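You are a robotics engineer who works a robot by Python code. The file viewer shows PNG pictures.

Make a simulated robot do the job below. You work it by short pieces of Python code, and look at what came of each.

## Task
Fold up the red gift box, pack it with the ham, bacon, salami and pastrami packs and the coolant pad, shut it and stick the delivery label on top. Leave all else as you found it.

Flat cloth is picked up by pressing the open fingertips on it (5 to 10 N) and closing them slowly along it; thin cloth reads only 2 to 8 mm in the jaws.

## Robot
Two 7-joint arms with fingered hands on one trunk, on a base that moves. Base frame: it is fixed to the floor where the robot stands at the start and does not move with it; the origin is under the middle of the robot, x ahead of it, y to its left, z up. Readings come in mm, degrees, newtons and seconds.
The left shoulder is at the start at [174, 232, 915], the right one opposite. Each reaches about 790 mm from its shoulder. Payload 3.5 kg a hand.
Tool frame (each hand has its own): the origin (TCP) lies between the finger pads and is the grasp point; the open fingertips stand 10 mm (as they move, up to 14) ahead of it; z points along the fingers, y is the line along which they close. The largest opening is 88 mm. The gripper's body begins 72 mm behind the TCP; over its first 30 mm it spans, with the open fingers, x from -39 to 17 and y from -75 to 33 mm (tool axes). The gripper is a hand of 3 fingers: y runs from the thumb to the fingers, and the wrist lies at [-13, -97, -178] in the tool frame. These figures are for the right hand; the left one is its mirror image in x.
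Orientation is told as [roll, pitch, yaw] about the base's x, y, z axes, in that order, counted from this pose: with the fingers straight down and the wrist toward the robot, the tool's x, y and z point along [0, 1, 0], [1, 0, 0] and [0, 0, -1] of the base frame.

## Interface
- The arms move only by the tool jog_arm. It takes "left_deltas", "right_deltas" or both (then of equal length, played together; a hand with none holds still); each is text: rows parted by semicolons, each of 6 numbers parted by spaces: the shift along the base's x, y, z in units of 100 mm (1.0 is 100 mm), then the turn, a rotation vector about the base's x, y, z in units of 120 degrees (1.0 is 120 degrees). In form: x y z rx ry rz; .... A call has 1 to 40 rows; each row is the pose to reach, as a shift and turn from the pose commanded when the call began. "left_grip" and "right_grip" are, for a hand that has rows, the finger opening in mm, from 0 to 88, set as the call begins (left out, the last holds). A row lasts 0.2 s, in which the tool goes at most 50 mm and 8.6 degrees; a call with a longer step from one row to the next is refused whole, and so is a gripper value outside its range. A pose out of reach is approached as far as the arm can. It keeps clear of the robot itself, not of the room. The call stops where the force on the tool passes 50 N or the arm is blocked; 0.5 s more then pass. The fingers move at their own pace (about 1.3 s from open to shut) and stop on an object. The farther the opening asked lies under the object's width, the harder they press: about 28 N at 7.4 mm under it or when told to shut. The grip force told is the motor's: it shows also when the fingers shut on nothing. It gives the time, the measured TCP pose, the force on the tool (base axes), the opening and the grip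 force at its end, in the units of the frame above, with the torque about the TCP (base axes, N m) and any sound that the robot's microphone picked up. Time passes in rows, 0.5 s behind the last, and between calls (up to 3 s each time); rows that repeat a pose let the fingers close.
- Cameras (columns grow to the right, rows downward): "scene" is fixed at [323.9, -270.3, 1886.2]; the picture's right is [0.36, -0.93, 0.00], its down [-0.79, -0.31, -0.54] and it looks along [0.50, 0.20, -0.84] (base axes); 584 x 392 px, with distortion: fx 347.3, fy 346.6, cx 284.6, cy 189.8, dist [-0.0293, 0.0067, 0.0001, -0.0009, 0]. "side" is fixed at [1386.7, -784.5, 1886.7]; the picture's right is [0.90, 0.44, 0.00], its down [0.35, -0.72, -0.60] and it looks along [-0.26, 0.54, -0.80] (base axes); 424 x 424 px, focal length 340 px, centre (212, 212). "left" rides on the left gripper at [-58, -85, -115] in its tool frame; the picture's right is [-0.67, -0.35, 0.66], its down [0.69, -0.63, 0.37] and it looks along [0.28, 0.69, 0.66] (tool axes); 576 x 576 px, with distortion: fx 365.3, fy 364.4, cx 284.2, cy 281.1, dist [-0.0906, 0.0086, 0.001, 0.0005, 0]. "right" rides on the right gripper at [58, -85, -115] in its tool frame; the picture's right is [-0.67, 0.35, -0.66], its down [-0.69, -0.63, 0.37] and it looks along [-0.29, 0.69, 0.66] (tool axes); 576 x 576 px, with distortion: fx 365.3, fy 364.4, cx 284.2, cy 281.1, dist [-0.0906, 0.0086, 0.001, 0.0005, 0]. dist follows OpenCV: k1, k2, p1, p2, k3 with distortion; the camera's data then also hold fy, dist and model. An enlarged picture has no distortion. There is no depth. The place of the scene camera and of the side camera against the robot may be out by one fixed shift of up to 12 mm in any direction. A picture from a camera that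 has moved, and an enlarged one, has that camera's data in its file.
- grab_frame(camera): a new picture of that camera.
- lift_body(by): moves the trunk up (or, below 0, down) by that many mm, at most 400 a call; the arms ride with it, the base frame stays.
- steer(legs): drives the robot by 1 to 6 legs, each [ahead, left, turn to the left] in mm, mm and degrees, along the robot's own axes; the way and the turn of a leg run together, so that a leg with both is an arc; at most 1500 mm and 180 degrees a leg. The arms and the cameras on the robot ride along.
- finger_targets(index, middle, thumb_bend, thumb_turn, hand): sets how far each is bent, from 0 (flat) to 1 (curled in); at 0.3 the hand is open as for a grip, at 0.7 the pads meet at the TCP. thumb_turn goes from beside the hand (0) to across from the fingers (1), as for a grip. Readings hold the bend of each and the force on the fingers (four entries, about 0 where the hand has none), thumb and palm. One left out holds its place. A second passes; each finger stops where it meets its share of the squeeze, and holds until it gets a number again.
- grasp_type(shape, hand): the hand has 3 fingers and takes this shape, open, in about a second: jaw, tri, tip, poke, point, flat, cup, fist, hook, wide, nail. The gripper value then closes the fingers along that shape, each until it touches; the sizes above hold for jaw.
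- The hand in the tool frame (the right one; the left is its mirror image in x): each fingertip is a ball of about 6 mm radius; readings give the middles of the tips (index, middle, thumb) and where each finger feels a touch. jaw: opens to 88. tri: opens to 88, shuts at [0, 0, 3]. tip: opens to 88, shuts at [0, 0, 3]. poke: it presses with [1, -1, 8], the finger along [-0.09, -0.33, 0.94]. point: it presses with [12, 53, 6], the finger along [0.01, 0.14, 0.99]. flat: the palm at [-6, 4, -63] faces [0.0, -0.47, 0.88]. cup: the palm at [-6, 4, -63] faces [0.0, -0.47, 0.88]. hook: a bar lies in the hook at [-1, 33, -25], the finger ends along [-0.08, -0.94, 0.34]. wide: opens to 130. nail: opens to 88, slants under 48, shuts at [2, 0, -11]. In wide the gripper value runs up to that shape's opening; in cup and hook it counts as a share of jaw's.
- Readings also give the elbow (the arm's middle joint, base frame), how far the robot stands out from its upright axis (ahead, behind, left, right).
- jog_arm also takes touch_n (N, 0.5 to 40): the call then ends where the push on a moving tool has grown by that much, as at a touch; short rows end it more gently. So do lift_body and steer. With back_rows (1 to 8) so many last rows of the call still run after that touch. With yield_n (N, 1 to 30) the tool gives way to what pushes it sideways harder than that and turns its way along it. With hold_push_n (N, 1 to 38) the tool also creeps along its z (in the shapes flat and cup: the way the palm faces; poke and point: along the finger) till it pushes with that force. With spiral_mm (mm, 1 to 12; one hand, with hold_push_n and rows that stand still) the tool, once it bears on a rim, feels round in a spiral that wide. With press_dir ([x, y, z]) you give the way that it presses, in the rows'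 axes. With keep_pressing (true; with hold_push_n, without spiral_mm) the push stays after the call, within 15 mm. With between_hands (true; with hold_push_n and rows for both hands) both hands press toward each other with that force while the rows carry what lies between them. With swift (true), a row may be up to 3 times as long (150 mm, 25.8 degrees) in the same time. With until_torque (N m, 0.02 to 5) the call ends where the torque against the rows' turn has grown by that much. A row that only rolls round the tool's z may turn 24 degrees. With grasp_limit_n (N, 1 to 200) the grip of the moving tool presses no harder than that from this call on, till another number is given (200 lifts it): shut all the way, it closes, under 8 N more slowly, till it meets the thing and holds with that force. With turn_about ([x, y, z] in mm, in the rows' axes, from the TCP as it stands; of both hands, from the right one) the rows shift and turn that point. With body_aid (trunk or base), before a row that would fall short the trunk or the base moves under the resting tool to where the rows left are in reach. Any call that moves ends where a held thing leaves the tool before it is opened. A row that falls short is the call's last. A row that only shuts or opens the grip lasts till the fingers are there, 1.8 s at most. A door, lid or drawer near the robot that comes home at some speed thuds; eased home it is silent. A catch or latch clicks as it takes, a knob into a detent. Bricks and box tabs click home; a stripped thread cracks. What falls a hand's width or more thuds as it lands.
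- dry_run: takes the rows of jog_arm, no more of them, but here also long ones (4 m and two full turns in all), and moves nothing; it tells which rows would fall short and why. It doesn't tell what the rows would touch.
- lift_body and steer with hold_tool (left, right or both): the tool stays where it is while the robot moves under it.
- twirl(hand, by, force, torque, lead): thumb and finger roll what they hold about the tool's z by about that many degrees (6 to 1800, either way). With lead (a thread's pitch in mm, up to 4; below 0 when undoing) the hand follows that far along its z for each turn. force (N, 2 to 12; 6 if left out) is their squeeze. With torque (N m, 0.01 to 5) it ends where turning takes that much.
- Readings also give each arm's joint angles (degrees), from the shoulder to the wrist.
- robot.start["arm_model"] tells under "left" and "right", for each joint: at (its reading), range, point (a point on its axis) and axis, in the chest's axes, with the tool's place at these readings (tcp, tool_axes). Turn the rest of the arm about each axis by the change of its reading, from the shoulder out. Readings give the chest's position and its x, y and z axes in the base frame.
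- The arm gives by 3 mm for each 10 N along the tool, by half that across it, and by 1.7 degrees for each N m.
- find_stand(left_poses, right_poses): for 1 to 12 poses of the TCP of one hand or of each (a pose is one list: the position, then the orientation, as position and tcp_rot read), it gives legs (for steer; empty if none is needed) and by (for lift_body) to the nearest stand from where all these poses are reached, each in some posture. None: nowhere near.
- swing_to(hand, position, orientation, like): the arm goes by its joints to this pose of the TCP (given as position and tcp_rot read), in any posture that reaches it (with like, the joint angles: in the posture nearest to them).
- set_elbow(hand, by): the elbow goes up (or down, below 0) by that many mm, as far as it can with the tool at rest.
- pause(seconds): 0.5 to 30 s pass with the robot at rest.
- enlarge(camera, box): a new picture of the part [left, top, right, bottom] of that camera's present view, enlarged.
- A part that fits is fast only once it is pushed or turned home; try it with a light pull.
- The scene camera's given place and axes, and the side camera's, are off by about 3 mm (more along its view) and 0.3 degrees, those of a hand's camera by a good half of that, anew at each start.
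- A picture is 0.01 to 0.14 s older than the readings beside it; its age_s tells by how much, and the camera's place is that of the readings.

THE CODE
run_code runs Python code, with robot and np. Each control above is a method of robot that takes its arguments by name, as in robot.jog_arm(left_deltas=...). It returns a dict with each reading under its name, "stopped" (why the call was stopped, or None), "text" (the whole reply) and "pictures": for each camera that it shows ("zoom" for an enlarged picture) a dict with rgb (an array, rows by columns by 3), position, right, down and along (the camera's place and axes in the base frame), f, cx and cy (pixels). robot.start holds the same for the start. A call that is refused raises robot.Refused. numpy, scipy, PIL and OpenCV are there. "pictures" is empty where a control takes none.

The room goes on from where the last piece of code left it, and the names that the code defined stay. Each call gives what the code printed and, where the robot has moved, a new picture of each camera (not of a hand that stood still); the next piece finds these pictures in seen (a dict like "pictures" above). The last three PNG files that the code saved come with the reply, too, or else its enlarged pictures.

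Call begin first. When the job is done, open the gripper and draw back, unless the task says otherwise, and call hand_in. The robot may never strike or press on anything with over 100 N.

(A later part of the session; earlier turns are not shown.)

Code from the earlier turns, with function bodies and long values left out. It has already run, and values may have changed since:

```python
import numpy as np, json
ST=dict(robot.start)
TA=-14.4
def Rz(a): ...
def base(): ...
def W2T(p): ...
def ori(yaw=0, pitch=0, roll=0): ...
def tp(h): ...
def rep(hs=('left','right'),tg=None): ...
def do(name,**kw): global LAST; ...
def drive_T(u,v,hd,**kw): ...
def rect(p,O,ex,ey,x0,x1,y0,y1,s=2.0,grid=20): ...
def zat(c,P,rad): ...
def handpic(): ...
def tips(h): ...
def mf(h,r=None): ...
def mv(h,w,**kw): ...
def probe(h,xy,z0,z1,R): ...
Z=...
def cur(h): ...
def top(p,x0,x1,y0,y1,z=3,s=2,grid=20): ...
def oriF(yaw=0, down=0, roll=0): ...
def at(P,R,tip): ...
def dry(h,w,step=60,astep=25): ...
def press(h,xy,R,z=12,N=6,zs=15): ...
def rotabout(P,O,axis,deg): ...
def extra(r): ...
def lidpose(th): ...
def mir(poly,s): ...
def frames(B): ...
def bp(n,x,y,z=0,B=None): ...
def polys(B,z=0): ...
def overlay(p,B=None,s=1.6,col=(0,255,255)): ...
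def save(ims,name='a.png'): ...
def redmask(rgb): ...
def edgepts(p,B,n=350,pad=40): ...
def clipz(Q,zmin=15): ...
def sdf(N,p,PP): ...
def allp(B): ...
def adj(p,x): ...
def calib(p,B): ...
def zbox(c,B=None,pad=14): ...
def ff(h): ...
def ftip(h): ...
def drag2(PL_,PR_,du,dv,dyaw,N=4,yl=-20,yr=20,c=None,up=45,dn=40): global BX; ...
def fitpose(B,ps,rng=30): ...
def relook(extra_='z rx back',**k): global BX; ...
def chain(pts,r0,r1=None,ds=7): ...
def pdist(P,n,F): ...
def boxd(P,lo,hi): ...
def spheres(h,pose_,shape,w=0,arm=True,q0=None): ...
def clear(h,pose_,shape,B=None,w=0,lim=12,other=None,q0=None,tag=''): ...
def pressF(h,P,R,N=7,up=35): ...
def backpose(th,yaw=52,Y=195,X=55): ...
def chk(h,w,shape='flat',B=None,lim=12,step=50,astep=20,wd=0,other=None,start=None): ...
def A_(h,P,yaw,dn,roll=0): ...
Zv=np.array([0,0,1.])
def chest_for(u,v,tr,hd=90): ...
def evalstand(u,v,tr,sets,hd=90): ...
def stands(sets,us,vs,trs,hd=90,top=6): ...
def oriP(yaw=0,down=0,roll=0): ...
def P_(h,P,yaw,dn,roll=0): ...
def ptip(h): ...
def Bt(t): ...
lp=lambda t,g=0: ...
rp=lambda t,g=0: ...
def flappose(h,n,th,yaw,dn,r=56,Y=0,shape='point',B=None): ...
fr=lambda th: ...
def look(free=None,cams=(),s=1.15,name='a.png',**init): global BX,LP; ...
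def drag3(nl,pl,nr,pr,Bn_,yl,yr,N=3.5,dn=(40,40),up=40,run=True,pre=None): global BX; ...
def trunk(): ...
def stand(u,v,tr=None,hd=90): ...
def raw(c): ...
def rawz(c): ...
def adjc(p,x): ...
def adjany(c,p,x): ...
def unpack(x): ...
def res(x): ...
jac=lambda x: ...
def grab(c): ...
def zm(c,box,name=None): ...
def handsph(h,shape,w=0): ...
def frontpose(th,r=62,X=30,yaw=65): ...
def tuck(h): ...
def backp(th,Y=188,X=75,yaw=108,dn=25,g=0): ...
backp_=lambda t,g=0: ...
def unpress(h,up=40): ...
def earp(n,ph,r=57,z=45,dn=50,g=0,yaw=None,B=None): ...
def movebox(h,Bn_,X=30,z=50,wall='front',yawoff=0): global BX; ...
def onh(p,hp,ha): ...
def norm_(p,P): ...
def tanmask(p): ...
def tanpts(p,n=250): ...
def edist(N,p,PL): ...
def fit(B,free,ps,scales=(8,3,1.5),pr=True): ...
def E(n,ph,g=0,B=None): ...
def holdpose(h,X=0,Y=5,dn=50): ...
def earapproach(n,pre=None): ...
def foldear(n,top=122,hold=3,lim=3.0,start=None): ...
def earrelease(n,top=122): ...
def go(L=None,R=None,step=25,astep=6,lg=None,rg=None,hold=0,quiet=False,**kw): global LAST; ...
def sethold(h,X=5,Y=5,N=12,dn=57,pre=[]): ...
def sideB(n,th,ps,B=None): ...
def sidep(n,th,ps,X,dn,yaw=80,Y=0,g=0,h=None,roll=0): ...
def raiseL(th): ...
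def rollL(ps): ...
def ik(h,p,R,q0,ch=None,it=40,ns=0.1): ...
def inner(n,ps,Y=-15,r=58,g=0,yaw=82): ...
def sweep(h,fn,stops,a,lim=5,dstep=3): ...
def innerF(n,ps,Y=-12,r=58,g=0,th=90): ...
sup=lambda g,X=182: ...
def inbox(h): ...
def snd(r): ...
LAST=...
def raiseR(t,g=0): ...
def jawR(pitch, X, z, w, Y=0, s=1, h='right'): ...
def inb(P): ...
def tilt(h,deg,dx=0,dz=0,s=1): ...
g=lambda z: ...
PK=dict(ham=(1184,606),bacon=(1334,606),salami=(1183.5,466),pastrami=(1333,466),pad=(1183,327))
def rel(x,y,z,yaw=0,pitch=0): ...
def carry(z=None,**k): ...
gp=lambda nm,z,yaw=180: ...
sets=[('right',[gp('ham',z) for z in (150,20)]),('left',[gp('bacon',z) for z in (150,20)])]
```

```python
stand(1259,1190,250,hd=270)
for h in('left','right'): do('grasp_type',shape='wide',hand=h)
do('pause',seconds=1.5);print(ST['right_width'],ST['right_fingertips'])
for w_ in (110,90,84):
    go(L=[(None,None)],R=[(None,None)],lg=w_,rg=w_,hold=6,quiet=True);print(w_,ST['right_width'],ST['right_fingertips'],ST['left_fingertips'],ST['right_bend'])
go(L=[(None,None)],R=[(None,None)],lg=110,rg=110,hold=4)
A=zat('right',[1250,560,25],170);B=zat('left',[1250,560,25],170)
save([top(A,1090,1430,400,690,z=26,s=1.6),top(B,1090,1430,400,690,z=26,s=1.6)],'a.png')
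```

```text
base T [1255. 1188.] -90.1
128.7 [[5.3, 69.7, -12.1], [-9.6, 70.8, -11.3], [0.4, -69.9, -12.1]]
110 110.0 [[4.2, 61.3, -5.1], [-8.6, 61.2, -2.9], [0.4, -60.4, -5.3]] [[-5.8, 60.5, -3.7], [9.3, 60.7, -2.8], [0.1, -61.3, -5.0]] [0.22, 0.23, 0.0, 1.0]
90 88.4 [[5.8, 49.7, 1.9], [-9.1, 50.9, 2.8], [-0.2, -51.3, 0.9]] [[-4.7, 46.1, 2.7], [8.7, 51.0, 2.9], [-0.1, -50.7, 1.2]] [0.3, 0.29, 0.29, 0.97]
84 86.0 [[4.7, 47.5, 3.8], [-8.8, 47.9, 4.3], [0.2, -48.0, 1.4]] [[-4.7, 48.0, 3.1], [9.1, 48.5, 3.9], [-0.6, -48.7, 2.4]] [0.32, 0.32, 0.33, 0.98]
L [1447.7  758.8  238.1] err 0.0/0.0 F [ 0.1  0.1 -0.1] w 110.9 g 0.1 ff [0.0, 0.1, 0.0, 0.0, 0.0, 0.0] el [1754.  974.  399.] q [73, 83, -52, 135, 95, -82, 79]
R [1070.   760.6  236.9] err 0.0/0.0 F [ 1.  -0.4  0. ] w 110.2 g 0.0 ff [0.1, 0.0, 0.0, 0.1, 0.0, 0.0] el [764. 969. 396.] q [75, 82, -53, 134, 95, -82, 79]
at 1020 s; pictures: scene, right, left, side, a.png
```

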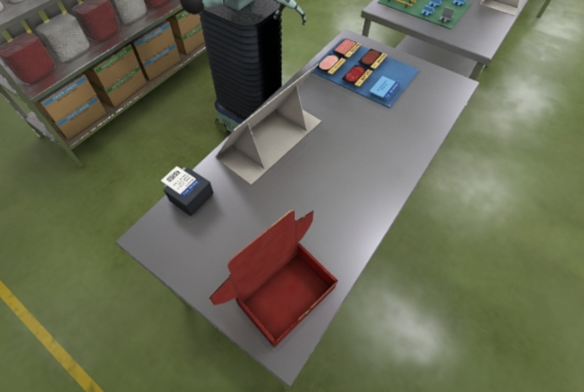

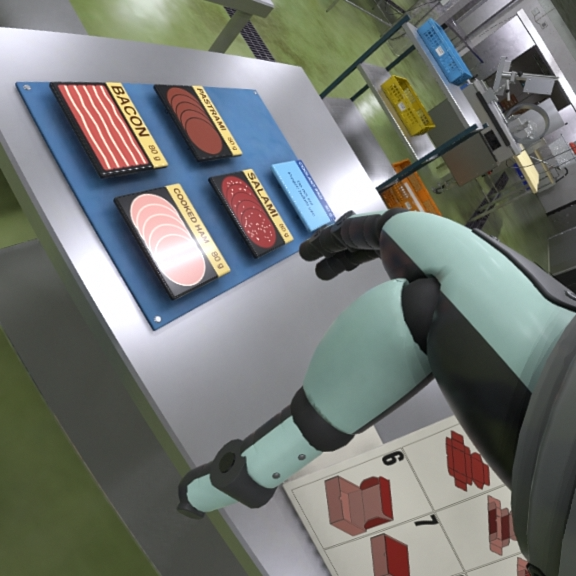

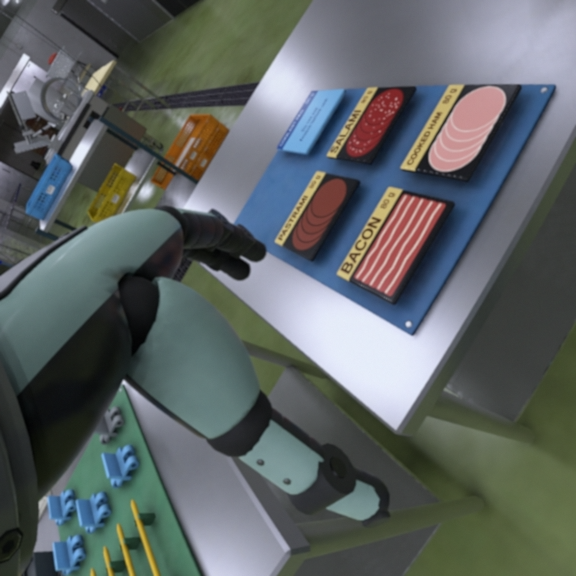

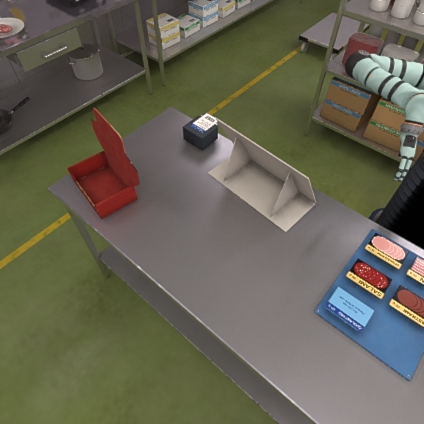

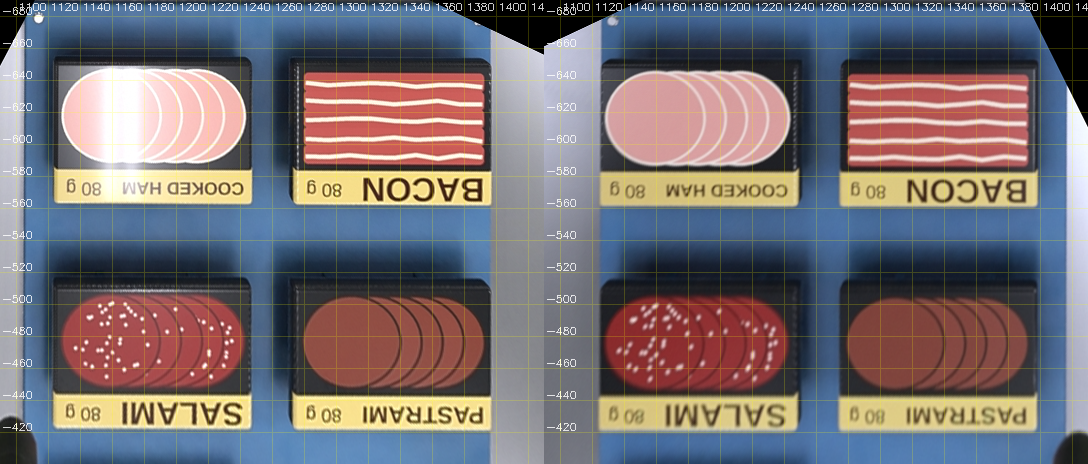

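```python
PK.update(ham=(1185,606),bacon=(1335,605.5))
def topick(h,nm,yaw=180):
    w=[gp(nm,130,yaw),gp(nm,50,yaw)]
    if chk(h,w,'jaw',wd=88)>10 and dry(h,w+[gp(nm,20,yaw)]):
        mv(h,w[0],quiet=True,**{h[0]+'g':108});mv(h,w[1],step=15,hold=1,quiet=True)
        mv(h,gp(nm,21.5,yaw),step=7,hold=2,touch_n=4)
topick('right','ham')
print(tips('right'))
save([zat('left',[1185,606,22],90)['rgb'],zat('right',[1185,606,22],70)['rgb']],'a.png')
```

```text
chk right n 7 ik 0 marg 16 q6 -91..-82 
dry right 7 every row is in reach
R [1186.5  605.3   21.2] err 1.7/0.3 F [ 0.2 -0.5  0.3] w 106.8 g 0.1 ff [0.0, 0.0, 0.0, 0.1, 0.1, 0.0] el [934. 857. 252.] q [69, 34, -71, 84, 58, -79, 96]
[[1191.93329845  545.38626472   24.60971552]
 [1177.53582963  545.18888484   23.85876084]
 [1186.53018976  665.18245909   25.90903519]]
at 1026 s; pictures: scene, right, side, a.png
```

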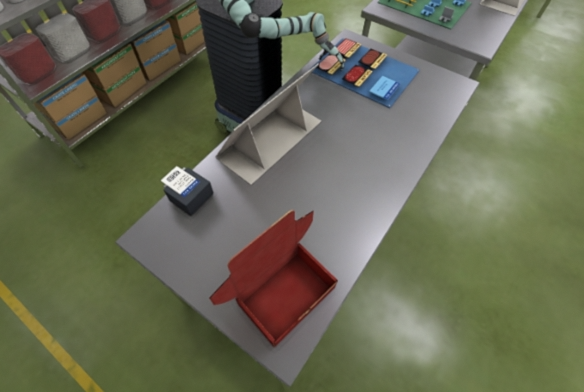

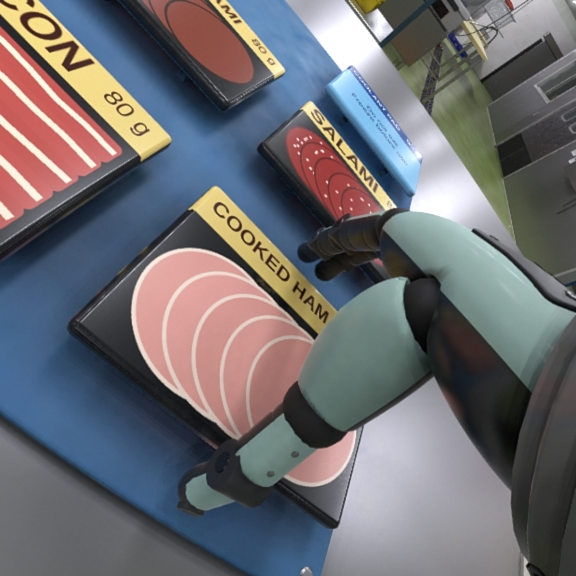

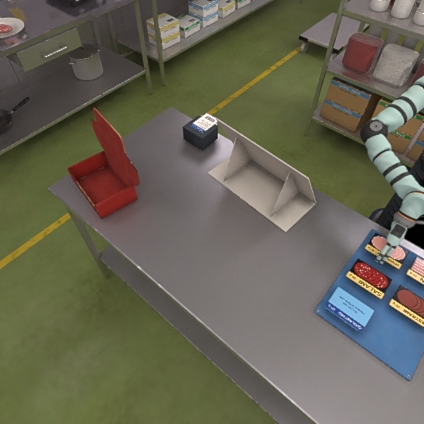

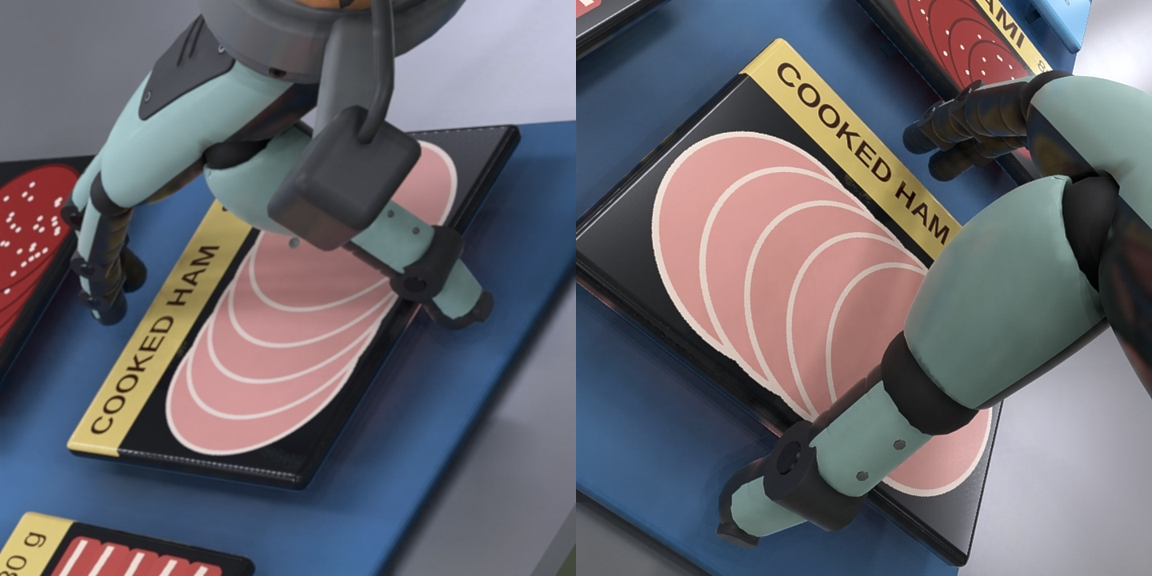

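```python
def tch(h): return [l for l in LAST['text'].split('\n') if l.startswith(h+'_touch')]
r=mv('right',gp('ham',22.5),rg=70,hold=8,grasp_limit_n=10);print(tch('right'))
r=mv('right',gp('ham',45),step=5,hold=3);print(tch('right'),mf('right'))
save([zat('left',[1185,606,45],90)['rgb'],zat('right',[1185,606,45],70)['rgb']],'a.png')
```

```text
R [1186.   606.2   22.5] err 1.0/0.2 F [ 0.3 -0.7  2.4] w 82.6 g 9.6 ff [8.0, 4.2, 0.0, 0.0, 11.7, 0.0] el [932. 855. 252.] q [69, 34, -71, 85, 58, -80, 96]
['right_touch: [[4.6, 41.9, -2.3], [-9.1, 41.6, 2.8], [-0.6, -47.1, -2.8]]']
R [1184.5  606.    42.7] err 2.4/0.2 F [-0.5 -0.1 -1.1] w 82.6 g 10.2 ff [8.1, 3.7, 0.1, 0.0, 10.5, 0.0] el [927. 852. 265.] q [71, 35, -70, 87, 60, -83, 97]
['right_touch: [[4.6, 41.3, -0.9], [-9.7, 41.5, 2.4], [0.2, -48.6, -2.0]]'] [-0.07  0.33 -0.99]
at 1030 s; pictures: scene, right, side, a.png
```

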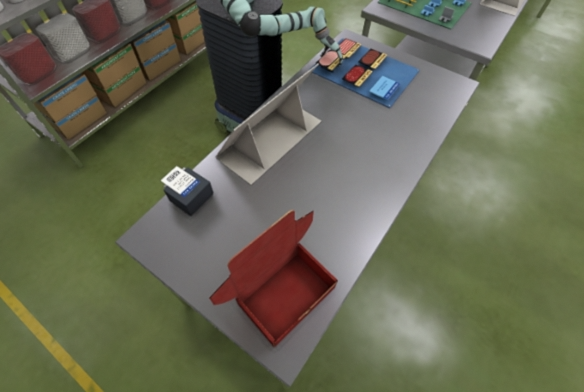

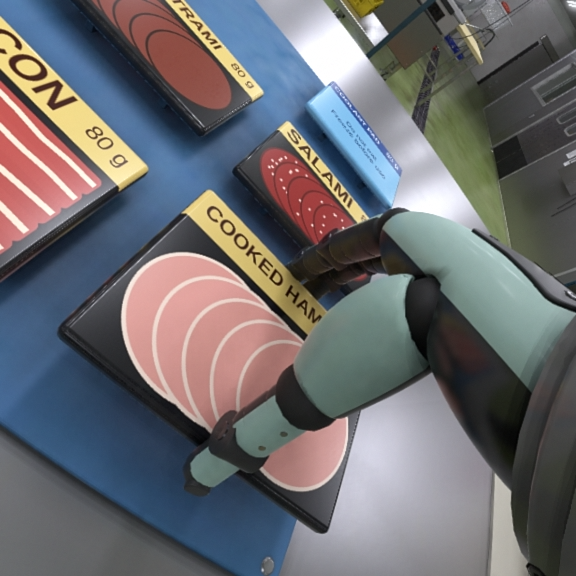

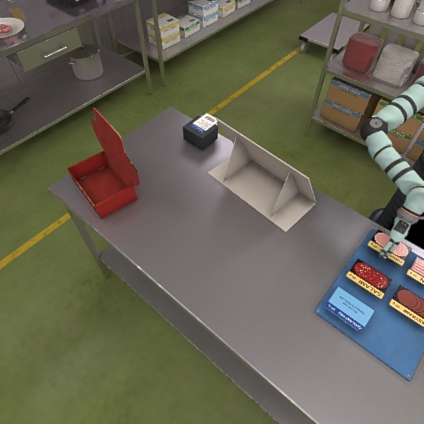

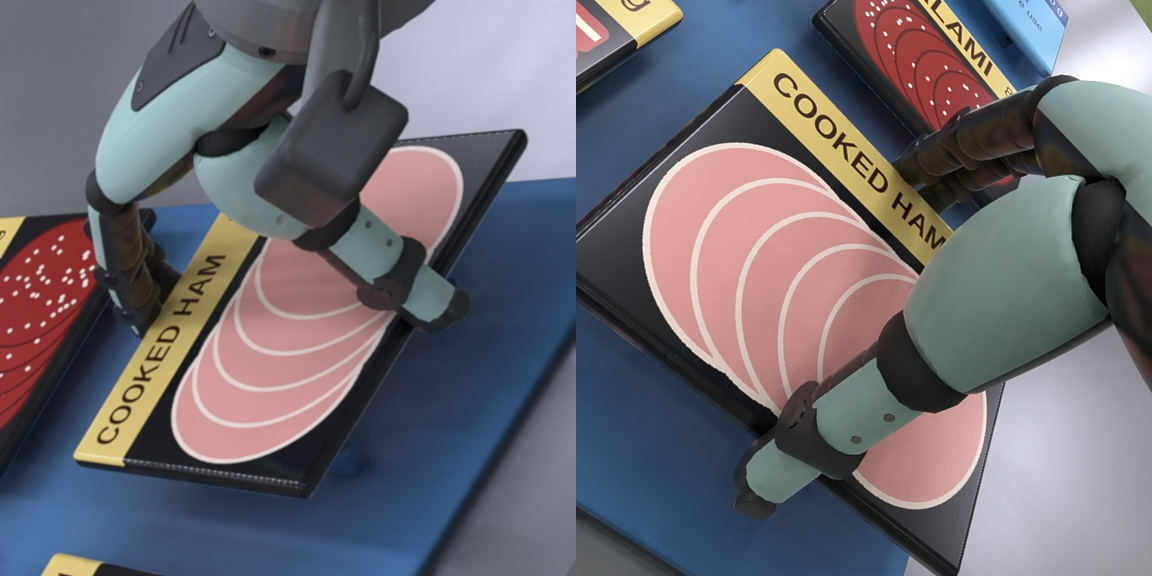

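```python
a=zm('right',[40,170,380,540])
p,R=gp('ham',45)
mv('right',[(p+Zv*25,R),(p,R),(p+Zv*25,R),(p,R),(p+[0,20,10],R),(p+[0,-10,10],R),(p+[20,0,10],R),(p+[-20,0,10],R),(p,R)],step=48,hold=1)
do('pause',seconds=15);rep(['right']);print(tch('right'))
b=zm('right',[40,170,380,540]);save([a['rgb'],b['rgb']],'a.png')
```

```text
R [1187.4  604.7   67.4] err 22.6/0.2 F [-0.1  0.1  0.2] w 71.3 g 9.9 ff [0.0, 0.1, 0.0, 0.0, 0.0, 0.0] el [928. 848. 277.] q [73, 36, -69, 88, 64, -85, 97]
   ! stopped in row 5 (right hand): the held thing left the tool; the commanded pose is now the measured one []
R [1187.4  604.7   67.4]  F [ 0.8 -0.9  0.6] w 69.3 g 0.1 ff [0.0, 0.1, 0.0, 0.0, 0.0, 0.1] el [928. 848. 277.] q [73, 36, -69, 88, 64, -85, 97]
[]
at 1046 s; pictures: scene, right, side, a.png
```

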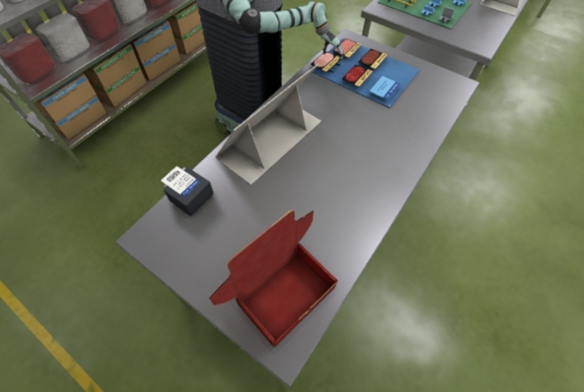

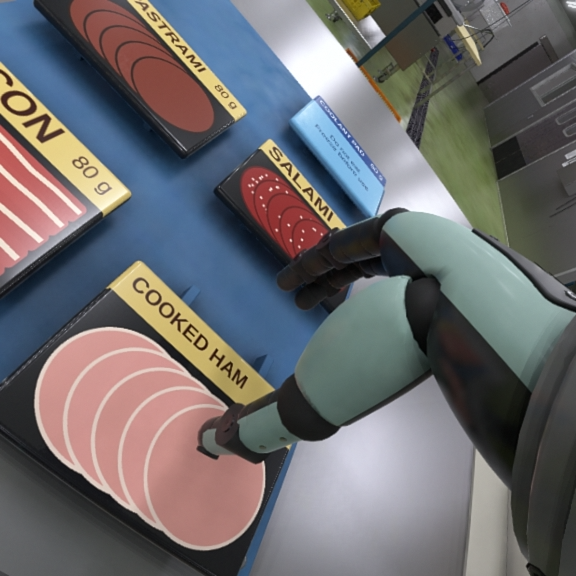

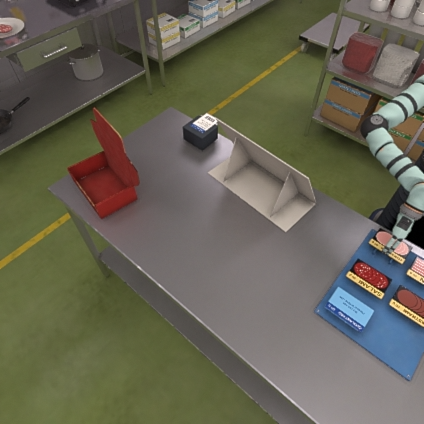

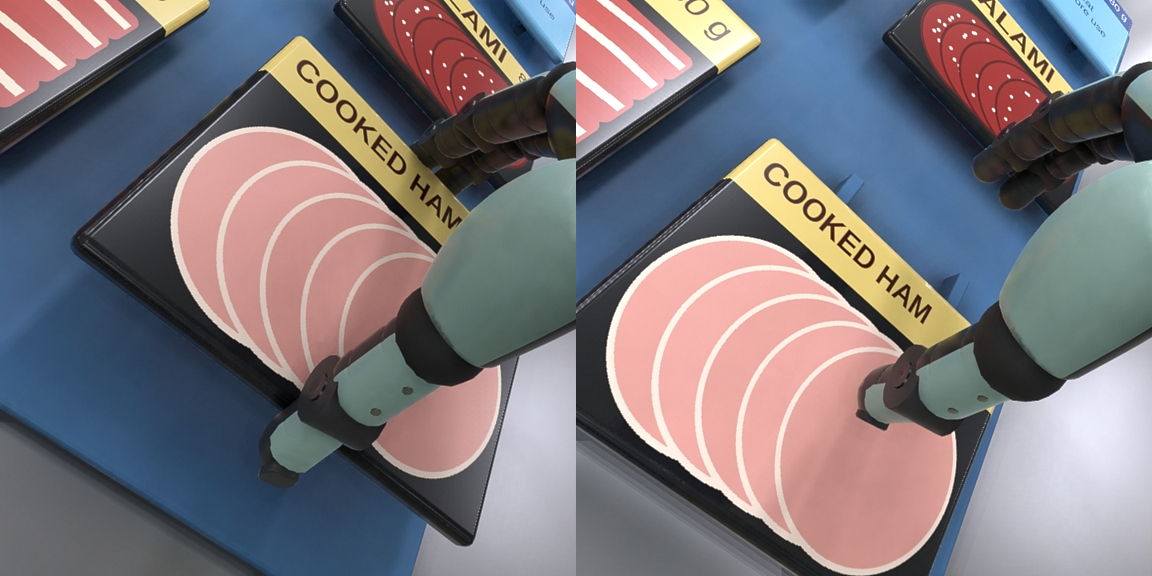

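```python
mv('right',gp('ham',120),quiet=True)
w=[(np.array([1420,690,60.]),ori(180+10,20))]
if chk('left',w,'jaw',wd=88)>10 and dry('left',w): mv('left',w,lg=60)
ims=[]
for w_ in (84,30):
    mv('right',(None,None),rg=w_,hold=8,quiet=True);p,R=tp('right');Z=zat('left',p-R[:,2]*30,90)
    ims.append(rect(Z,p,R[:,1],R[:,2],-80,80,-110,25,s=3.5,grid=10));print(ST['right_fingertips'],ST['right_bend'])
save(ims,'a.png');print(Z['position'])
A=zat('right',[1185,630,25],100);B=zat('left',[1185,630,25],100)
save([top(A,1100,1280,540,710,z=26,s=3),top(B,1100,1280,540,710,z=26,s=3)],'b.png')
```

```text
chk left n 4 ik 0 marg 8 q6 -104..-85 
dry left 4 every row is in reach
L [1421.3  694.    62.3] err 4.8/0.3 F [ 0.6 -0.6  0.1] w 61.7 g 0.1 ff [0.0, 0.0, 0.1, 0.1, 0.0, 0.0] el [1687.  925.  233.] q [52, 52, -68, 123, 36, -106, 127]
Traceback (most recent call last):
  File "code149", line 6, in <module>
    mv('right',(None,None),rg=w_,hold=8,quiet=True);p,R=tp('right');Z=zat('left',p-R[:,2]*30,90)
                                                                      ~~~^^^^^^^^^^^^^^^^^^^^^^^
  File "code15", line 20, in zat
    return zm(c,[int(b) for b in box])
  File "code65", line 4, in zm
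    def zm(c,box,name=None): return adjany(c,camT(zoom(c,box,name)),CAL[c])
                                                  ~~~~^^^^^^^^^^^^
  File "code2", line 31, in zoom
    p=robot.enlarge(camera=cam,box=list(box))['pictures']['zoom']
      ~~~~~~~~~~~~~^^^^^^^^^^^^^^^^^^^^^^^^^^
Refused: -312 is not a number from 0 to 576
at 1052 s; pictures: scene, right, left, side
```

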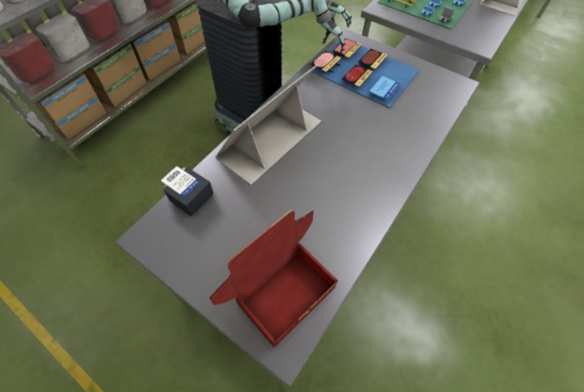

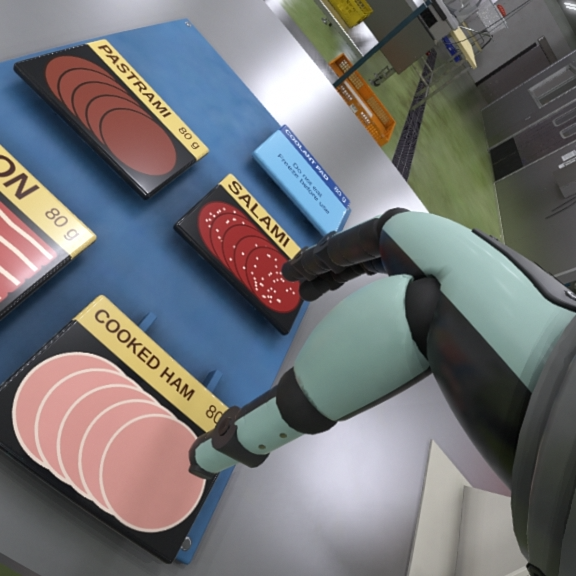

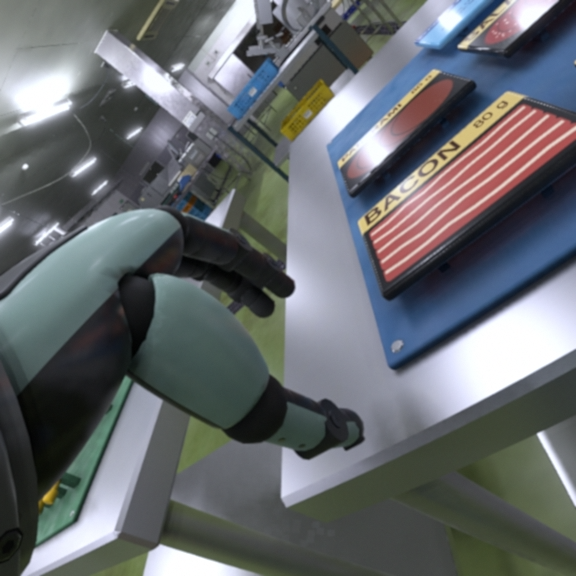

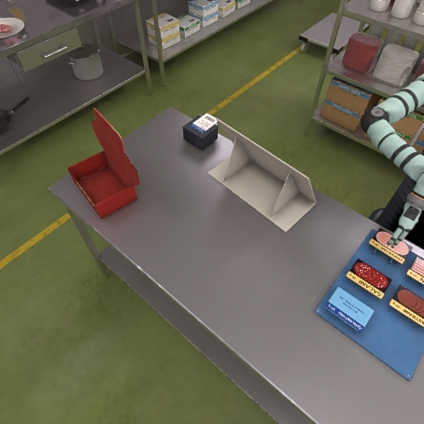

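```python
w=[(np.array([1420,690,130.]),ori(160,20)),(np.array([1400,690,130.]),ori(180-75,25))]
if chk('left',w,'jaw',wd=88)>10 and dry('left',w): mv('left',w,lg=60)
ims=[]
for w_ in (84,30):
    mv('right',(None,None),rg=w_,hold=8,quiet=True);p,R=tp('right');Z=zat('left',p-R[:,2]*30,90)
    ims.append(rect(Z,p,R[:,1],R[:,2],-80,80,-110,25,s=3.5,grid=10));print(ST['right_fingertips'],ST['right_bend'])
save(ims,'a.png');print(Z['position'])
A=zat('right',[1185,630,25],100);B=zat('left',[1185,630,25],100)
save([top(A,1100,1280,540,710,z=26,s=3),top(B,1100,1280,540,710,z=26,s=3)],'b.png')
```

```text
chk left n 5 ik 0 marg 16 q6 -83..34 
dry left 5 every row is in reach
L [1401.5  687.7  129. ] err 2.9/0.2 F [-0.6 -0.2 -0.3] w 62.0 g 0.1 ff [0.0, 0.0, 0.0, 0.0, 0.0, 0.1] el [1686.  902.  436.] q [102, 67, -124, 99, 21, 35, 46]
[[5.2, 48.4, 3.7], [-8.9, 47.7, 3.4], [-0.9, -48.1, 1.6]] [0.32, 0.32, 0.34, 0.97]
[[5.6, 20.7, 3.1], [-8.8, 20.3, 2.7], [-0.2, -22.4, 1.9]] [0.57, 0.57, 0.55, 1.0]
[1507.10264709  774.8501015   192.94563691]
at 1061 s; pictures: scene, right, left, side, a.png, b.png
```

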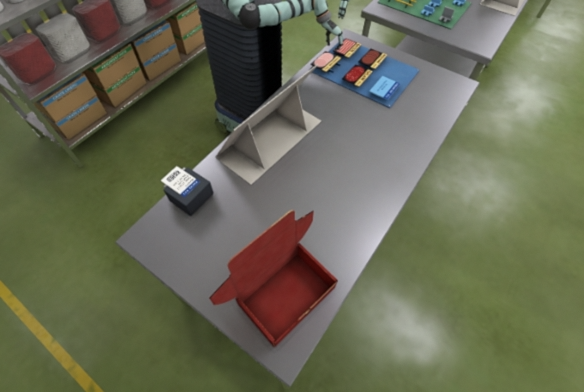

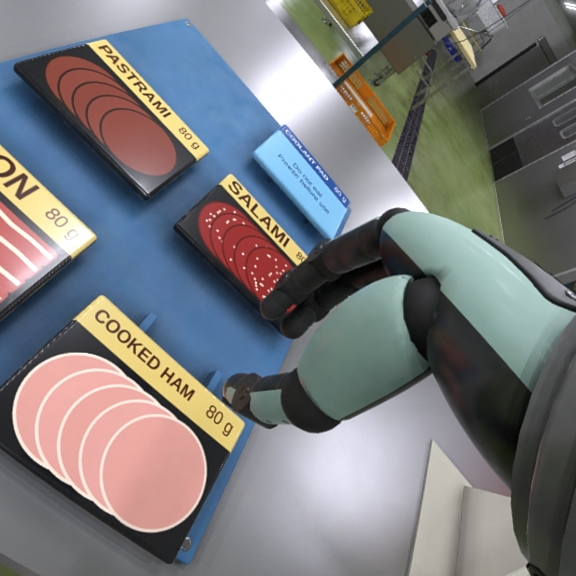

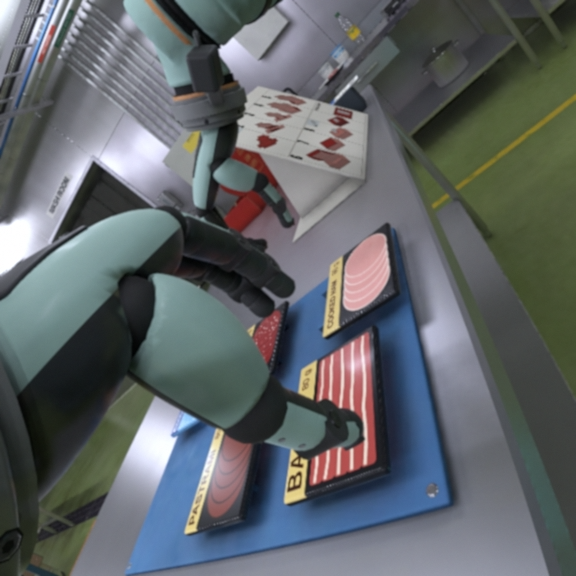

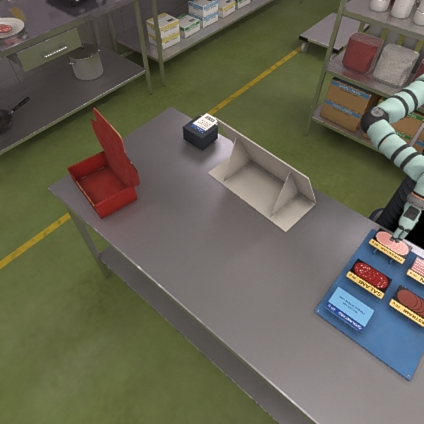

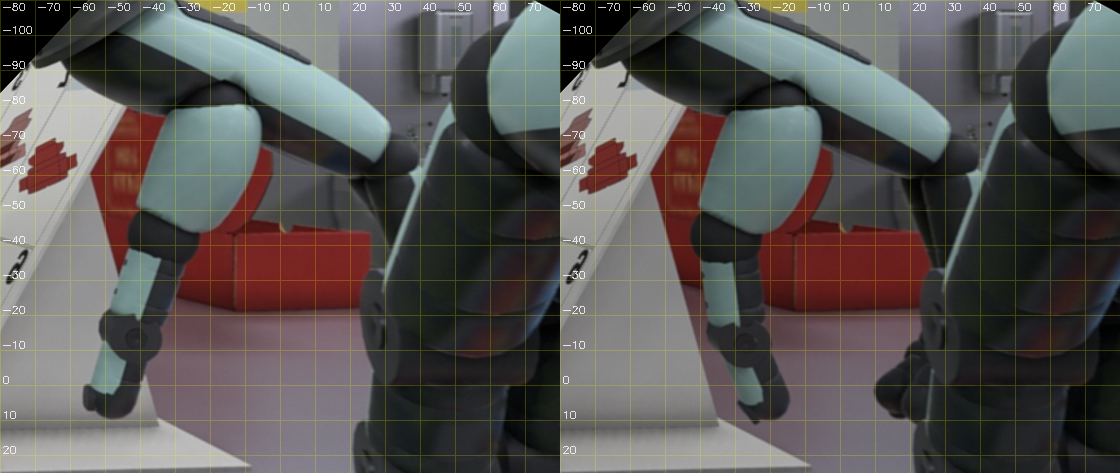

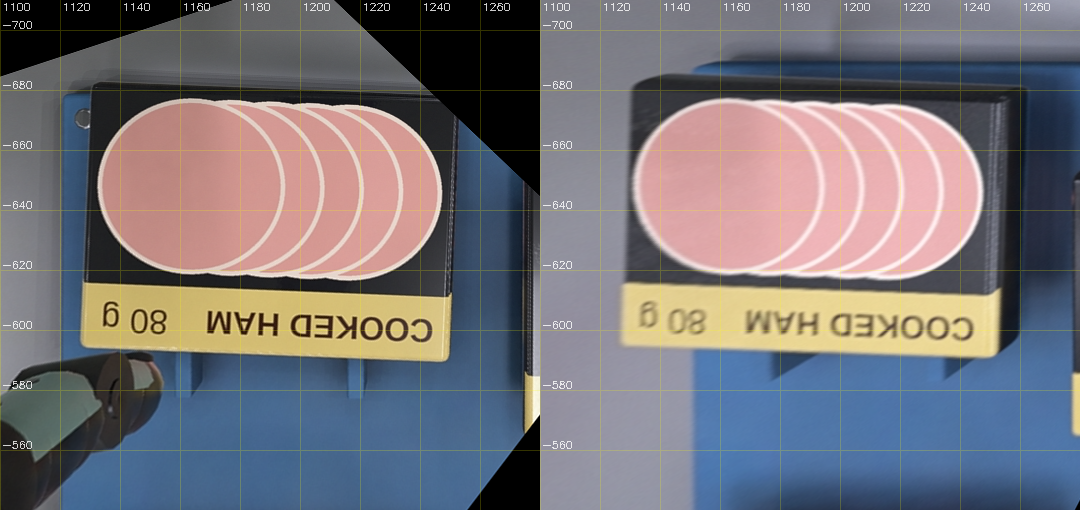

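```python
mv('left',(np.array([1410,640,120.]),ori(180-62,20)),lg=88,hold=4)
do('grasp_type',shape='jaw',hand='right');do('pause',seconds=1)
ims=[]
for f_,t_ in ((0.28,0.38),(0.21,0.44),(0.14,0.50)):
    do('finger_targets',hand='right',index=f_,middle=f_,thumb_bend=t_,thumb_turn=1.0);do('pause',seconds=1)
    p,R=tp('right');Z=zat('left',p-R[:,2]*25+R[:,1]*12,90)
    ims.append(rect(Z,p,R[:,1],R[:,2],-55,90,-80,20,s=2.7,grid=10));print(ST['right_fingertips'],ST['right_bend'])
save(ims,'a.png')
```

```text
L [1408.6  640.2  117.3] err 3.0/0.3 F [ 0.5  0.2 -0.2] w 89.2 g 0.1 ff [0.1, 0.0, 0.1, 0.1, 0.0, 0.1] el [1672.  891.  435.] q [102, 64, -123, 96, 30, 21, 53]
[[5.1, 52.9, 1.1], [-9.4, 52.4, 2.5], [0.0, -41.1, 3.1]] [0.28, 0.28, 0.39, 0.98]
[[5.6, 54.6, 0.1], [-9.4, 63.8, 1.4], [0.6, -36.3, 3.2]] [0.24, 0.21, 0.47, 0.98]
[[6.1, 58.3, -2.0], [-10.0, 71.7, -2.7], [1.1, -28.9, 2.9]] [0.22, 0.14, 0.48, 0.99]
at 1071 s; pictures: scene, right, left, side, a.png
```

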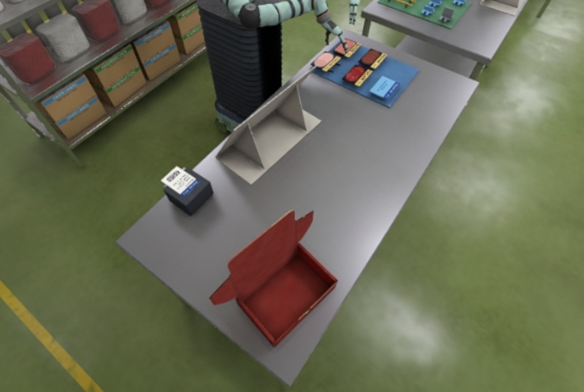

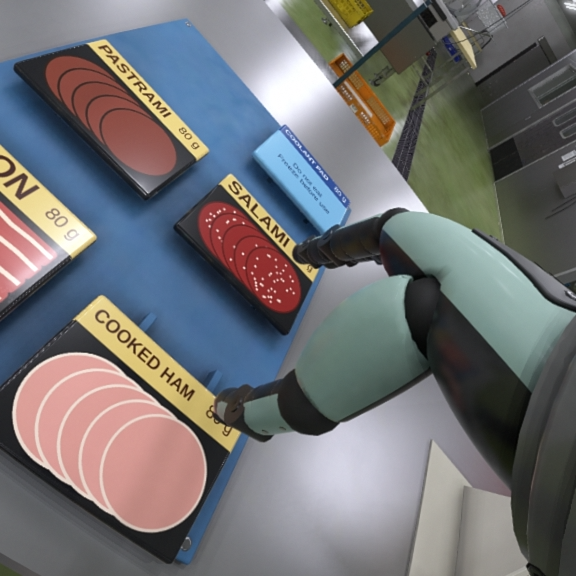

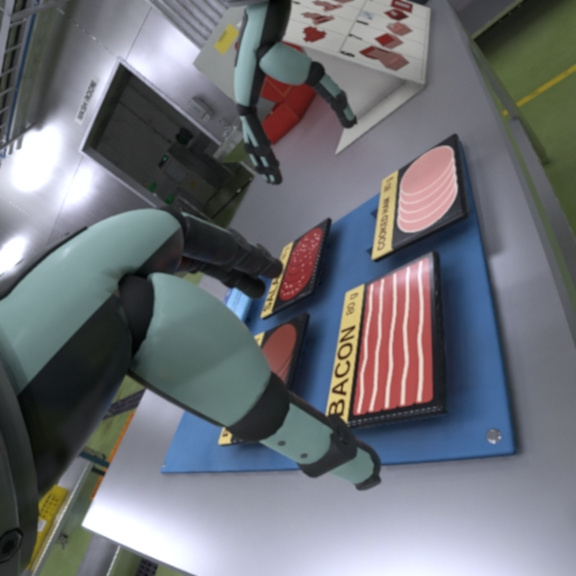

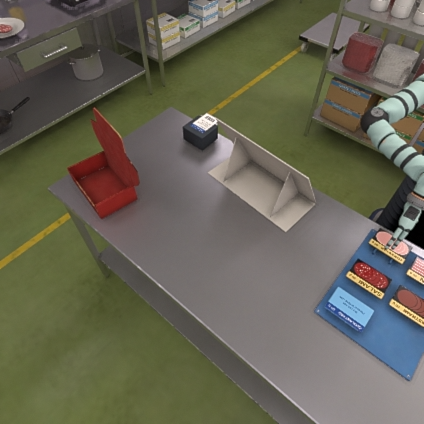

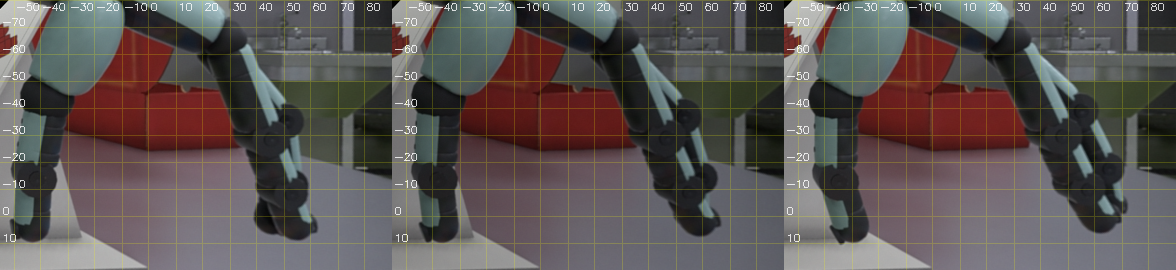

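```python
mv('left',[(np.array([1440,700,170.]),ori(160,10)),(np.array([1450,750,200.]),ori(160,0))],quiet=True)
mv('right',(None,None),hold=1,grasp_limit_n=200,quiet=True)
def fset(h,wait=1.0,**k):
    do('finger_targets',hand=h,**k)
    if wait: do('pause',seconds=wait)
    print(h,ST[h+'_bend'],ST[h+'_fingertips'],ff(h),tch(h))
fset('right',index=0.0,middle=0.19,thumb_bend=0.33,thumb_turn=1.0,wait=2)
def edgepose(h,c,yaw,z,dy=0):
    s=1 if h=='right' else -1;a=np.array([-9.5*s,66,0.5]);b=np.array([0.5*s,-36,3]);y=(a-b)/np.linalg.norm(a-b)
    zz=np.array([0,0,1.]);zz=zz-y*(zz@y);zz/=np.linalg.norm(zz);G=np.c_[np.cross(y,zz),y,zz]
    R=ori(yaw)@G.T;return at(np.array([c[0],c[1],z])+ori(yaw)[:,1]*dy,R,(a+b)/2)
PK['ham']=(1190,636.5);HY=180-2.5
w=[edgepose('right',PK['ham'],HY,z,5) for z in (100,40)]
mv('right',w,step=15,quiet=True);mv('right',edgepose('right',PK['ham'],HY,18.5,5),step=6,hold=2,touch_n=4);print(tips('right').round(1))
```

```text
right [0.0, 0.19, 0.33, 0.99] [[10.2, 81.2, -20.6], [-10.7, 66.6, -0.3], [0.4, -47.1, 1.9]] [0.0, 0.0, 0.1, 0.0, 0.1, 0.1] []
R [1194.9  646.2   19.7] err 1.8/0.3 F [ 0.2 -0.4  0.2] w 115.4 g 0.1 ff [0.1, 0.0, 0.0, 0.0, 0.1, 0.0] el [921. 867. 248.] q [66, 35, -71, 93, 57, -83, 98]
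[[1209.7  565.3   38.6]
 [1188.1  579.1   18.5]
 [1193.1  693.3   18.9]]
at 1080 s; pictures: scene, right, left, side
```

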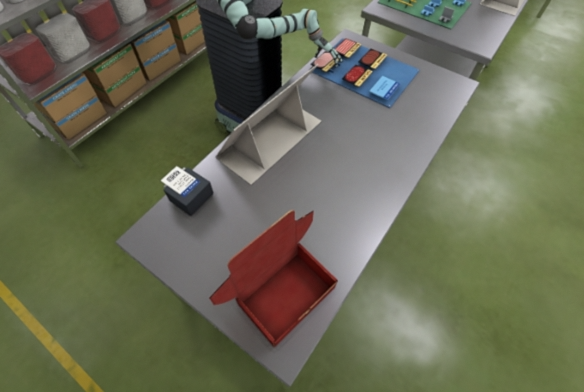

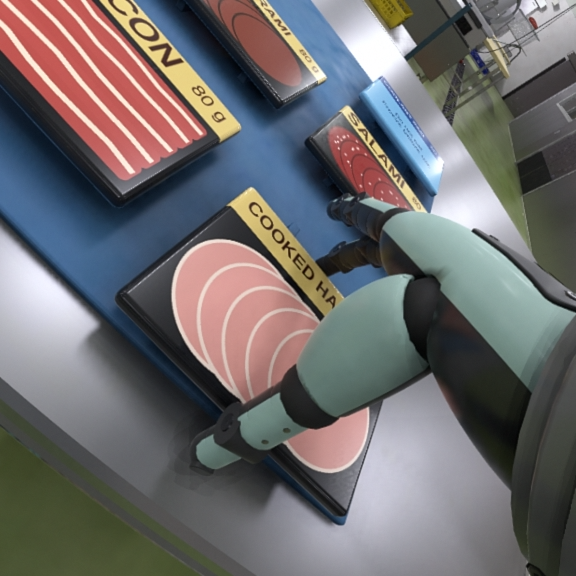

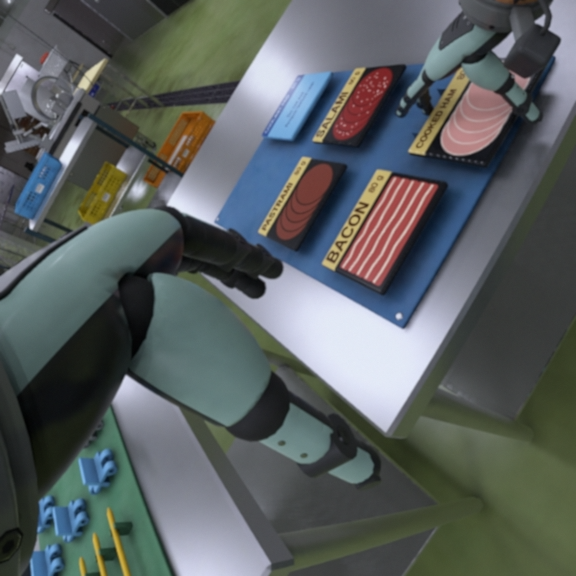

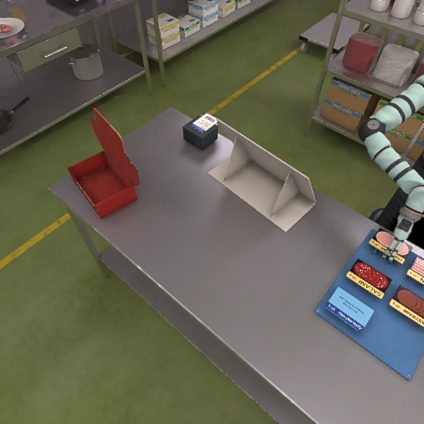

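```python
mv('right',edgepose('right',PK['ham'],HY,18.0,2),hold=2,grasp_limit_n=12,quiet=True)
fset('right',thumb_bend=0.65,wait=1.5);rep(['right'])
mv('right',edgepose('right',PK['ham'],HY,34,2),step=4,hold=3);print(tch('right'),ST['right_bend'],ST['right_fingertips'])
a=zm('right',[90,150,420,540]);save([a['rgb'],zat('left',[1190,636,40],90)['rgb']],'a.png')
```

```text
right [0.0, 0.19, 0.08, 1.0] [[10.2, 81.2, -20.6], [-8.8, 66.0, 0.1], [2.6, -32.8, 5.1]] [0.1, 4.0, 0.0, 0.1, 3.9, 0.0] ['right_touch: [-, [-9.4, 61.1, -4.9], [1.9, -27.8, -4.9]]']
R [1194.2  650.1   19.2]  F [-1.1 -0.1  0.1] w 102.0 g 4.0 ff [0.1, 4.0, 0.0, 0.1, 3.9, 0.0] el [918. 868. 245.] q [66, 36, -71, 93, 57, -83, 99]
R [1194.7  649.5   35.9] err 1.1/0.3 F [-0.2  0.3 -0.8] w 102.0 g 4.3 ff [0.1, 4.0, 0.1, 0.0, 4.0, 0.0] el [915. 864. 256.] q [67, 36, -70, 95, 60, -86, 99]
['right_touch: [-, [-9.0, 60.6, -4.9], [1.5, -28.6, -4.6]]'] [0.0, 0.19, 0.08, 1.0] [[10.2, 81.2, -20.6], [-8.8, 66.0, 0.1], [2.6, -32.8, 5.1]]
at 1086 s; pictures: scene, right, side, a.png
```

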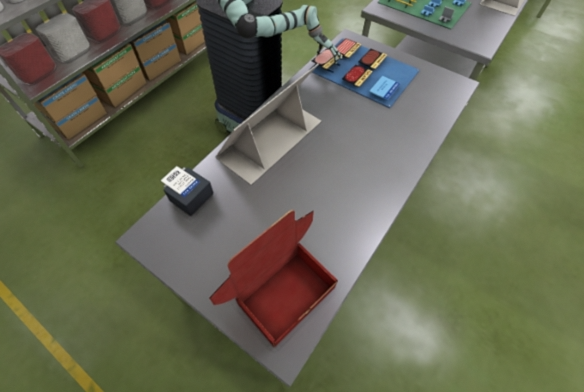

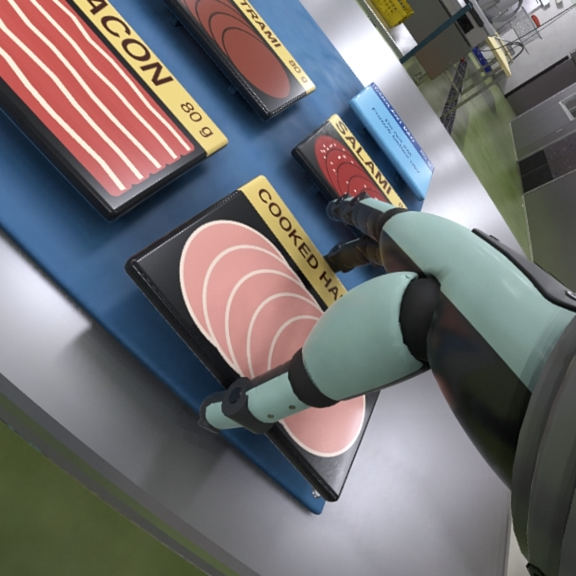

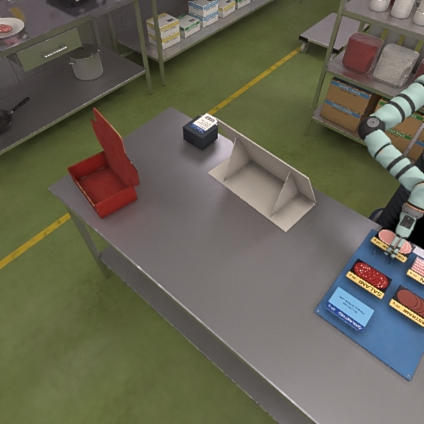

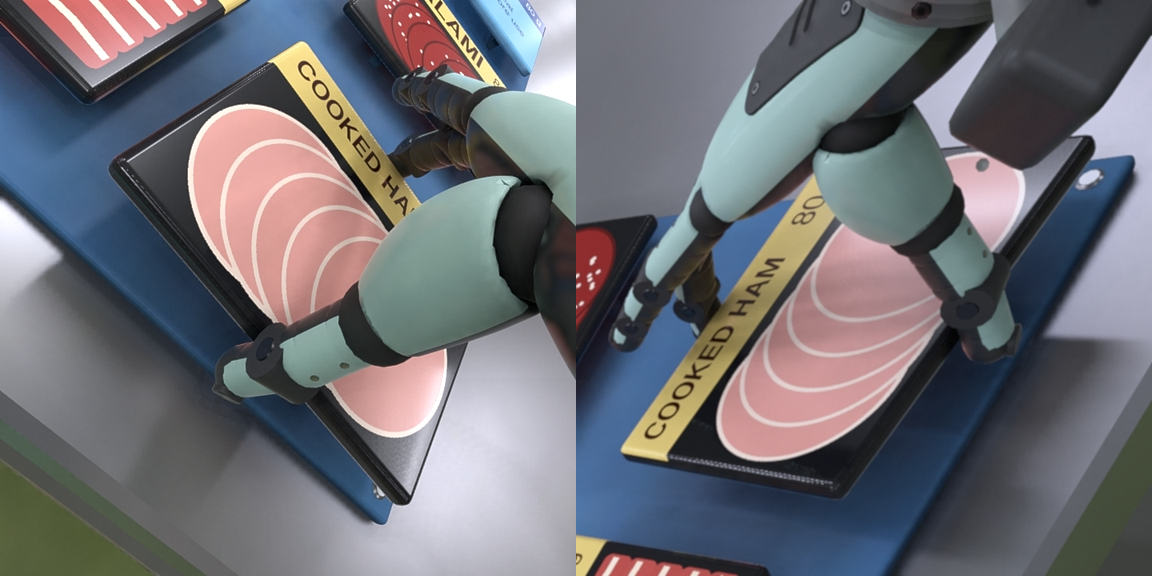

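```python
PK['ham']=(1185,606)
p,R=edgepose('right',PK['ham'],180,28,2);mv('right',(p,R),step=8,hold=2,quiet=True)
a=zm('right',[90,150,420,540]);print(tch('right'))
do('pause',seconds=20);print(tch('right'),ff('right'))
r=mv('right',[(p+Zv*15,R),(p,R),(p+Zv*15,R),(p,R),(p+[0,15,5],R),(p+[0,-10,5],R),(p+[15,0,5],R),(p+[-15,0,5],R),(p,R)],step=48,hold=1)
do('pause',seconds=15);rep(['right']);print(tch('right'))
b=zm('right',[90,150,420,540]);save([a['rgb'],b['rgb']],'a.png')
```

```text
['right_touch: [-, [-8.4, 60.7, -5.7], [1.7, -27.2, -5.5]]']
['right_touch: [-, [-9.4, 61.2, -4.7], [2.0, -27.7, -5.9]]'] [0.0, 4.0, 0.0, 0.0, 4.0, 0.0]
R [1187.3  618.5   30.6] err 1.2/0.4 F [ 0.1  0.4 -0.8] w 102.1 g 4.2 ff [0.0, 4.0, 0.0, 0.0, 4.0, 0.1] el [922. 861. 262.] q [68, 36, -70, 87, 60, -77, 89]
R [1187.2  618.5   30.4]  F [ 0.5  0.2 -0.6] w 102.1 g 4.3 ff [0.0, 4.0, 0.1, 0.0, 4.0, 0.0] el [920. 862. 261.] q [68, 36, -70, 87, 60, -77, 89]
['right_touch: [-, [-9.1, 61.5, -4.4], [1.5, -27.4, -3.3]]']
at 1124 s; pictures: scene, right, side, a.png
```

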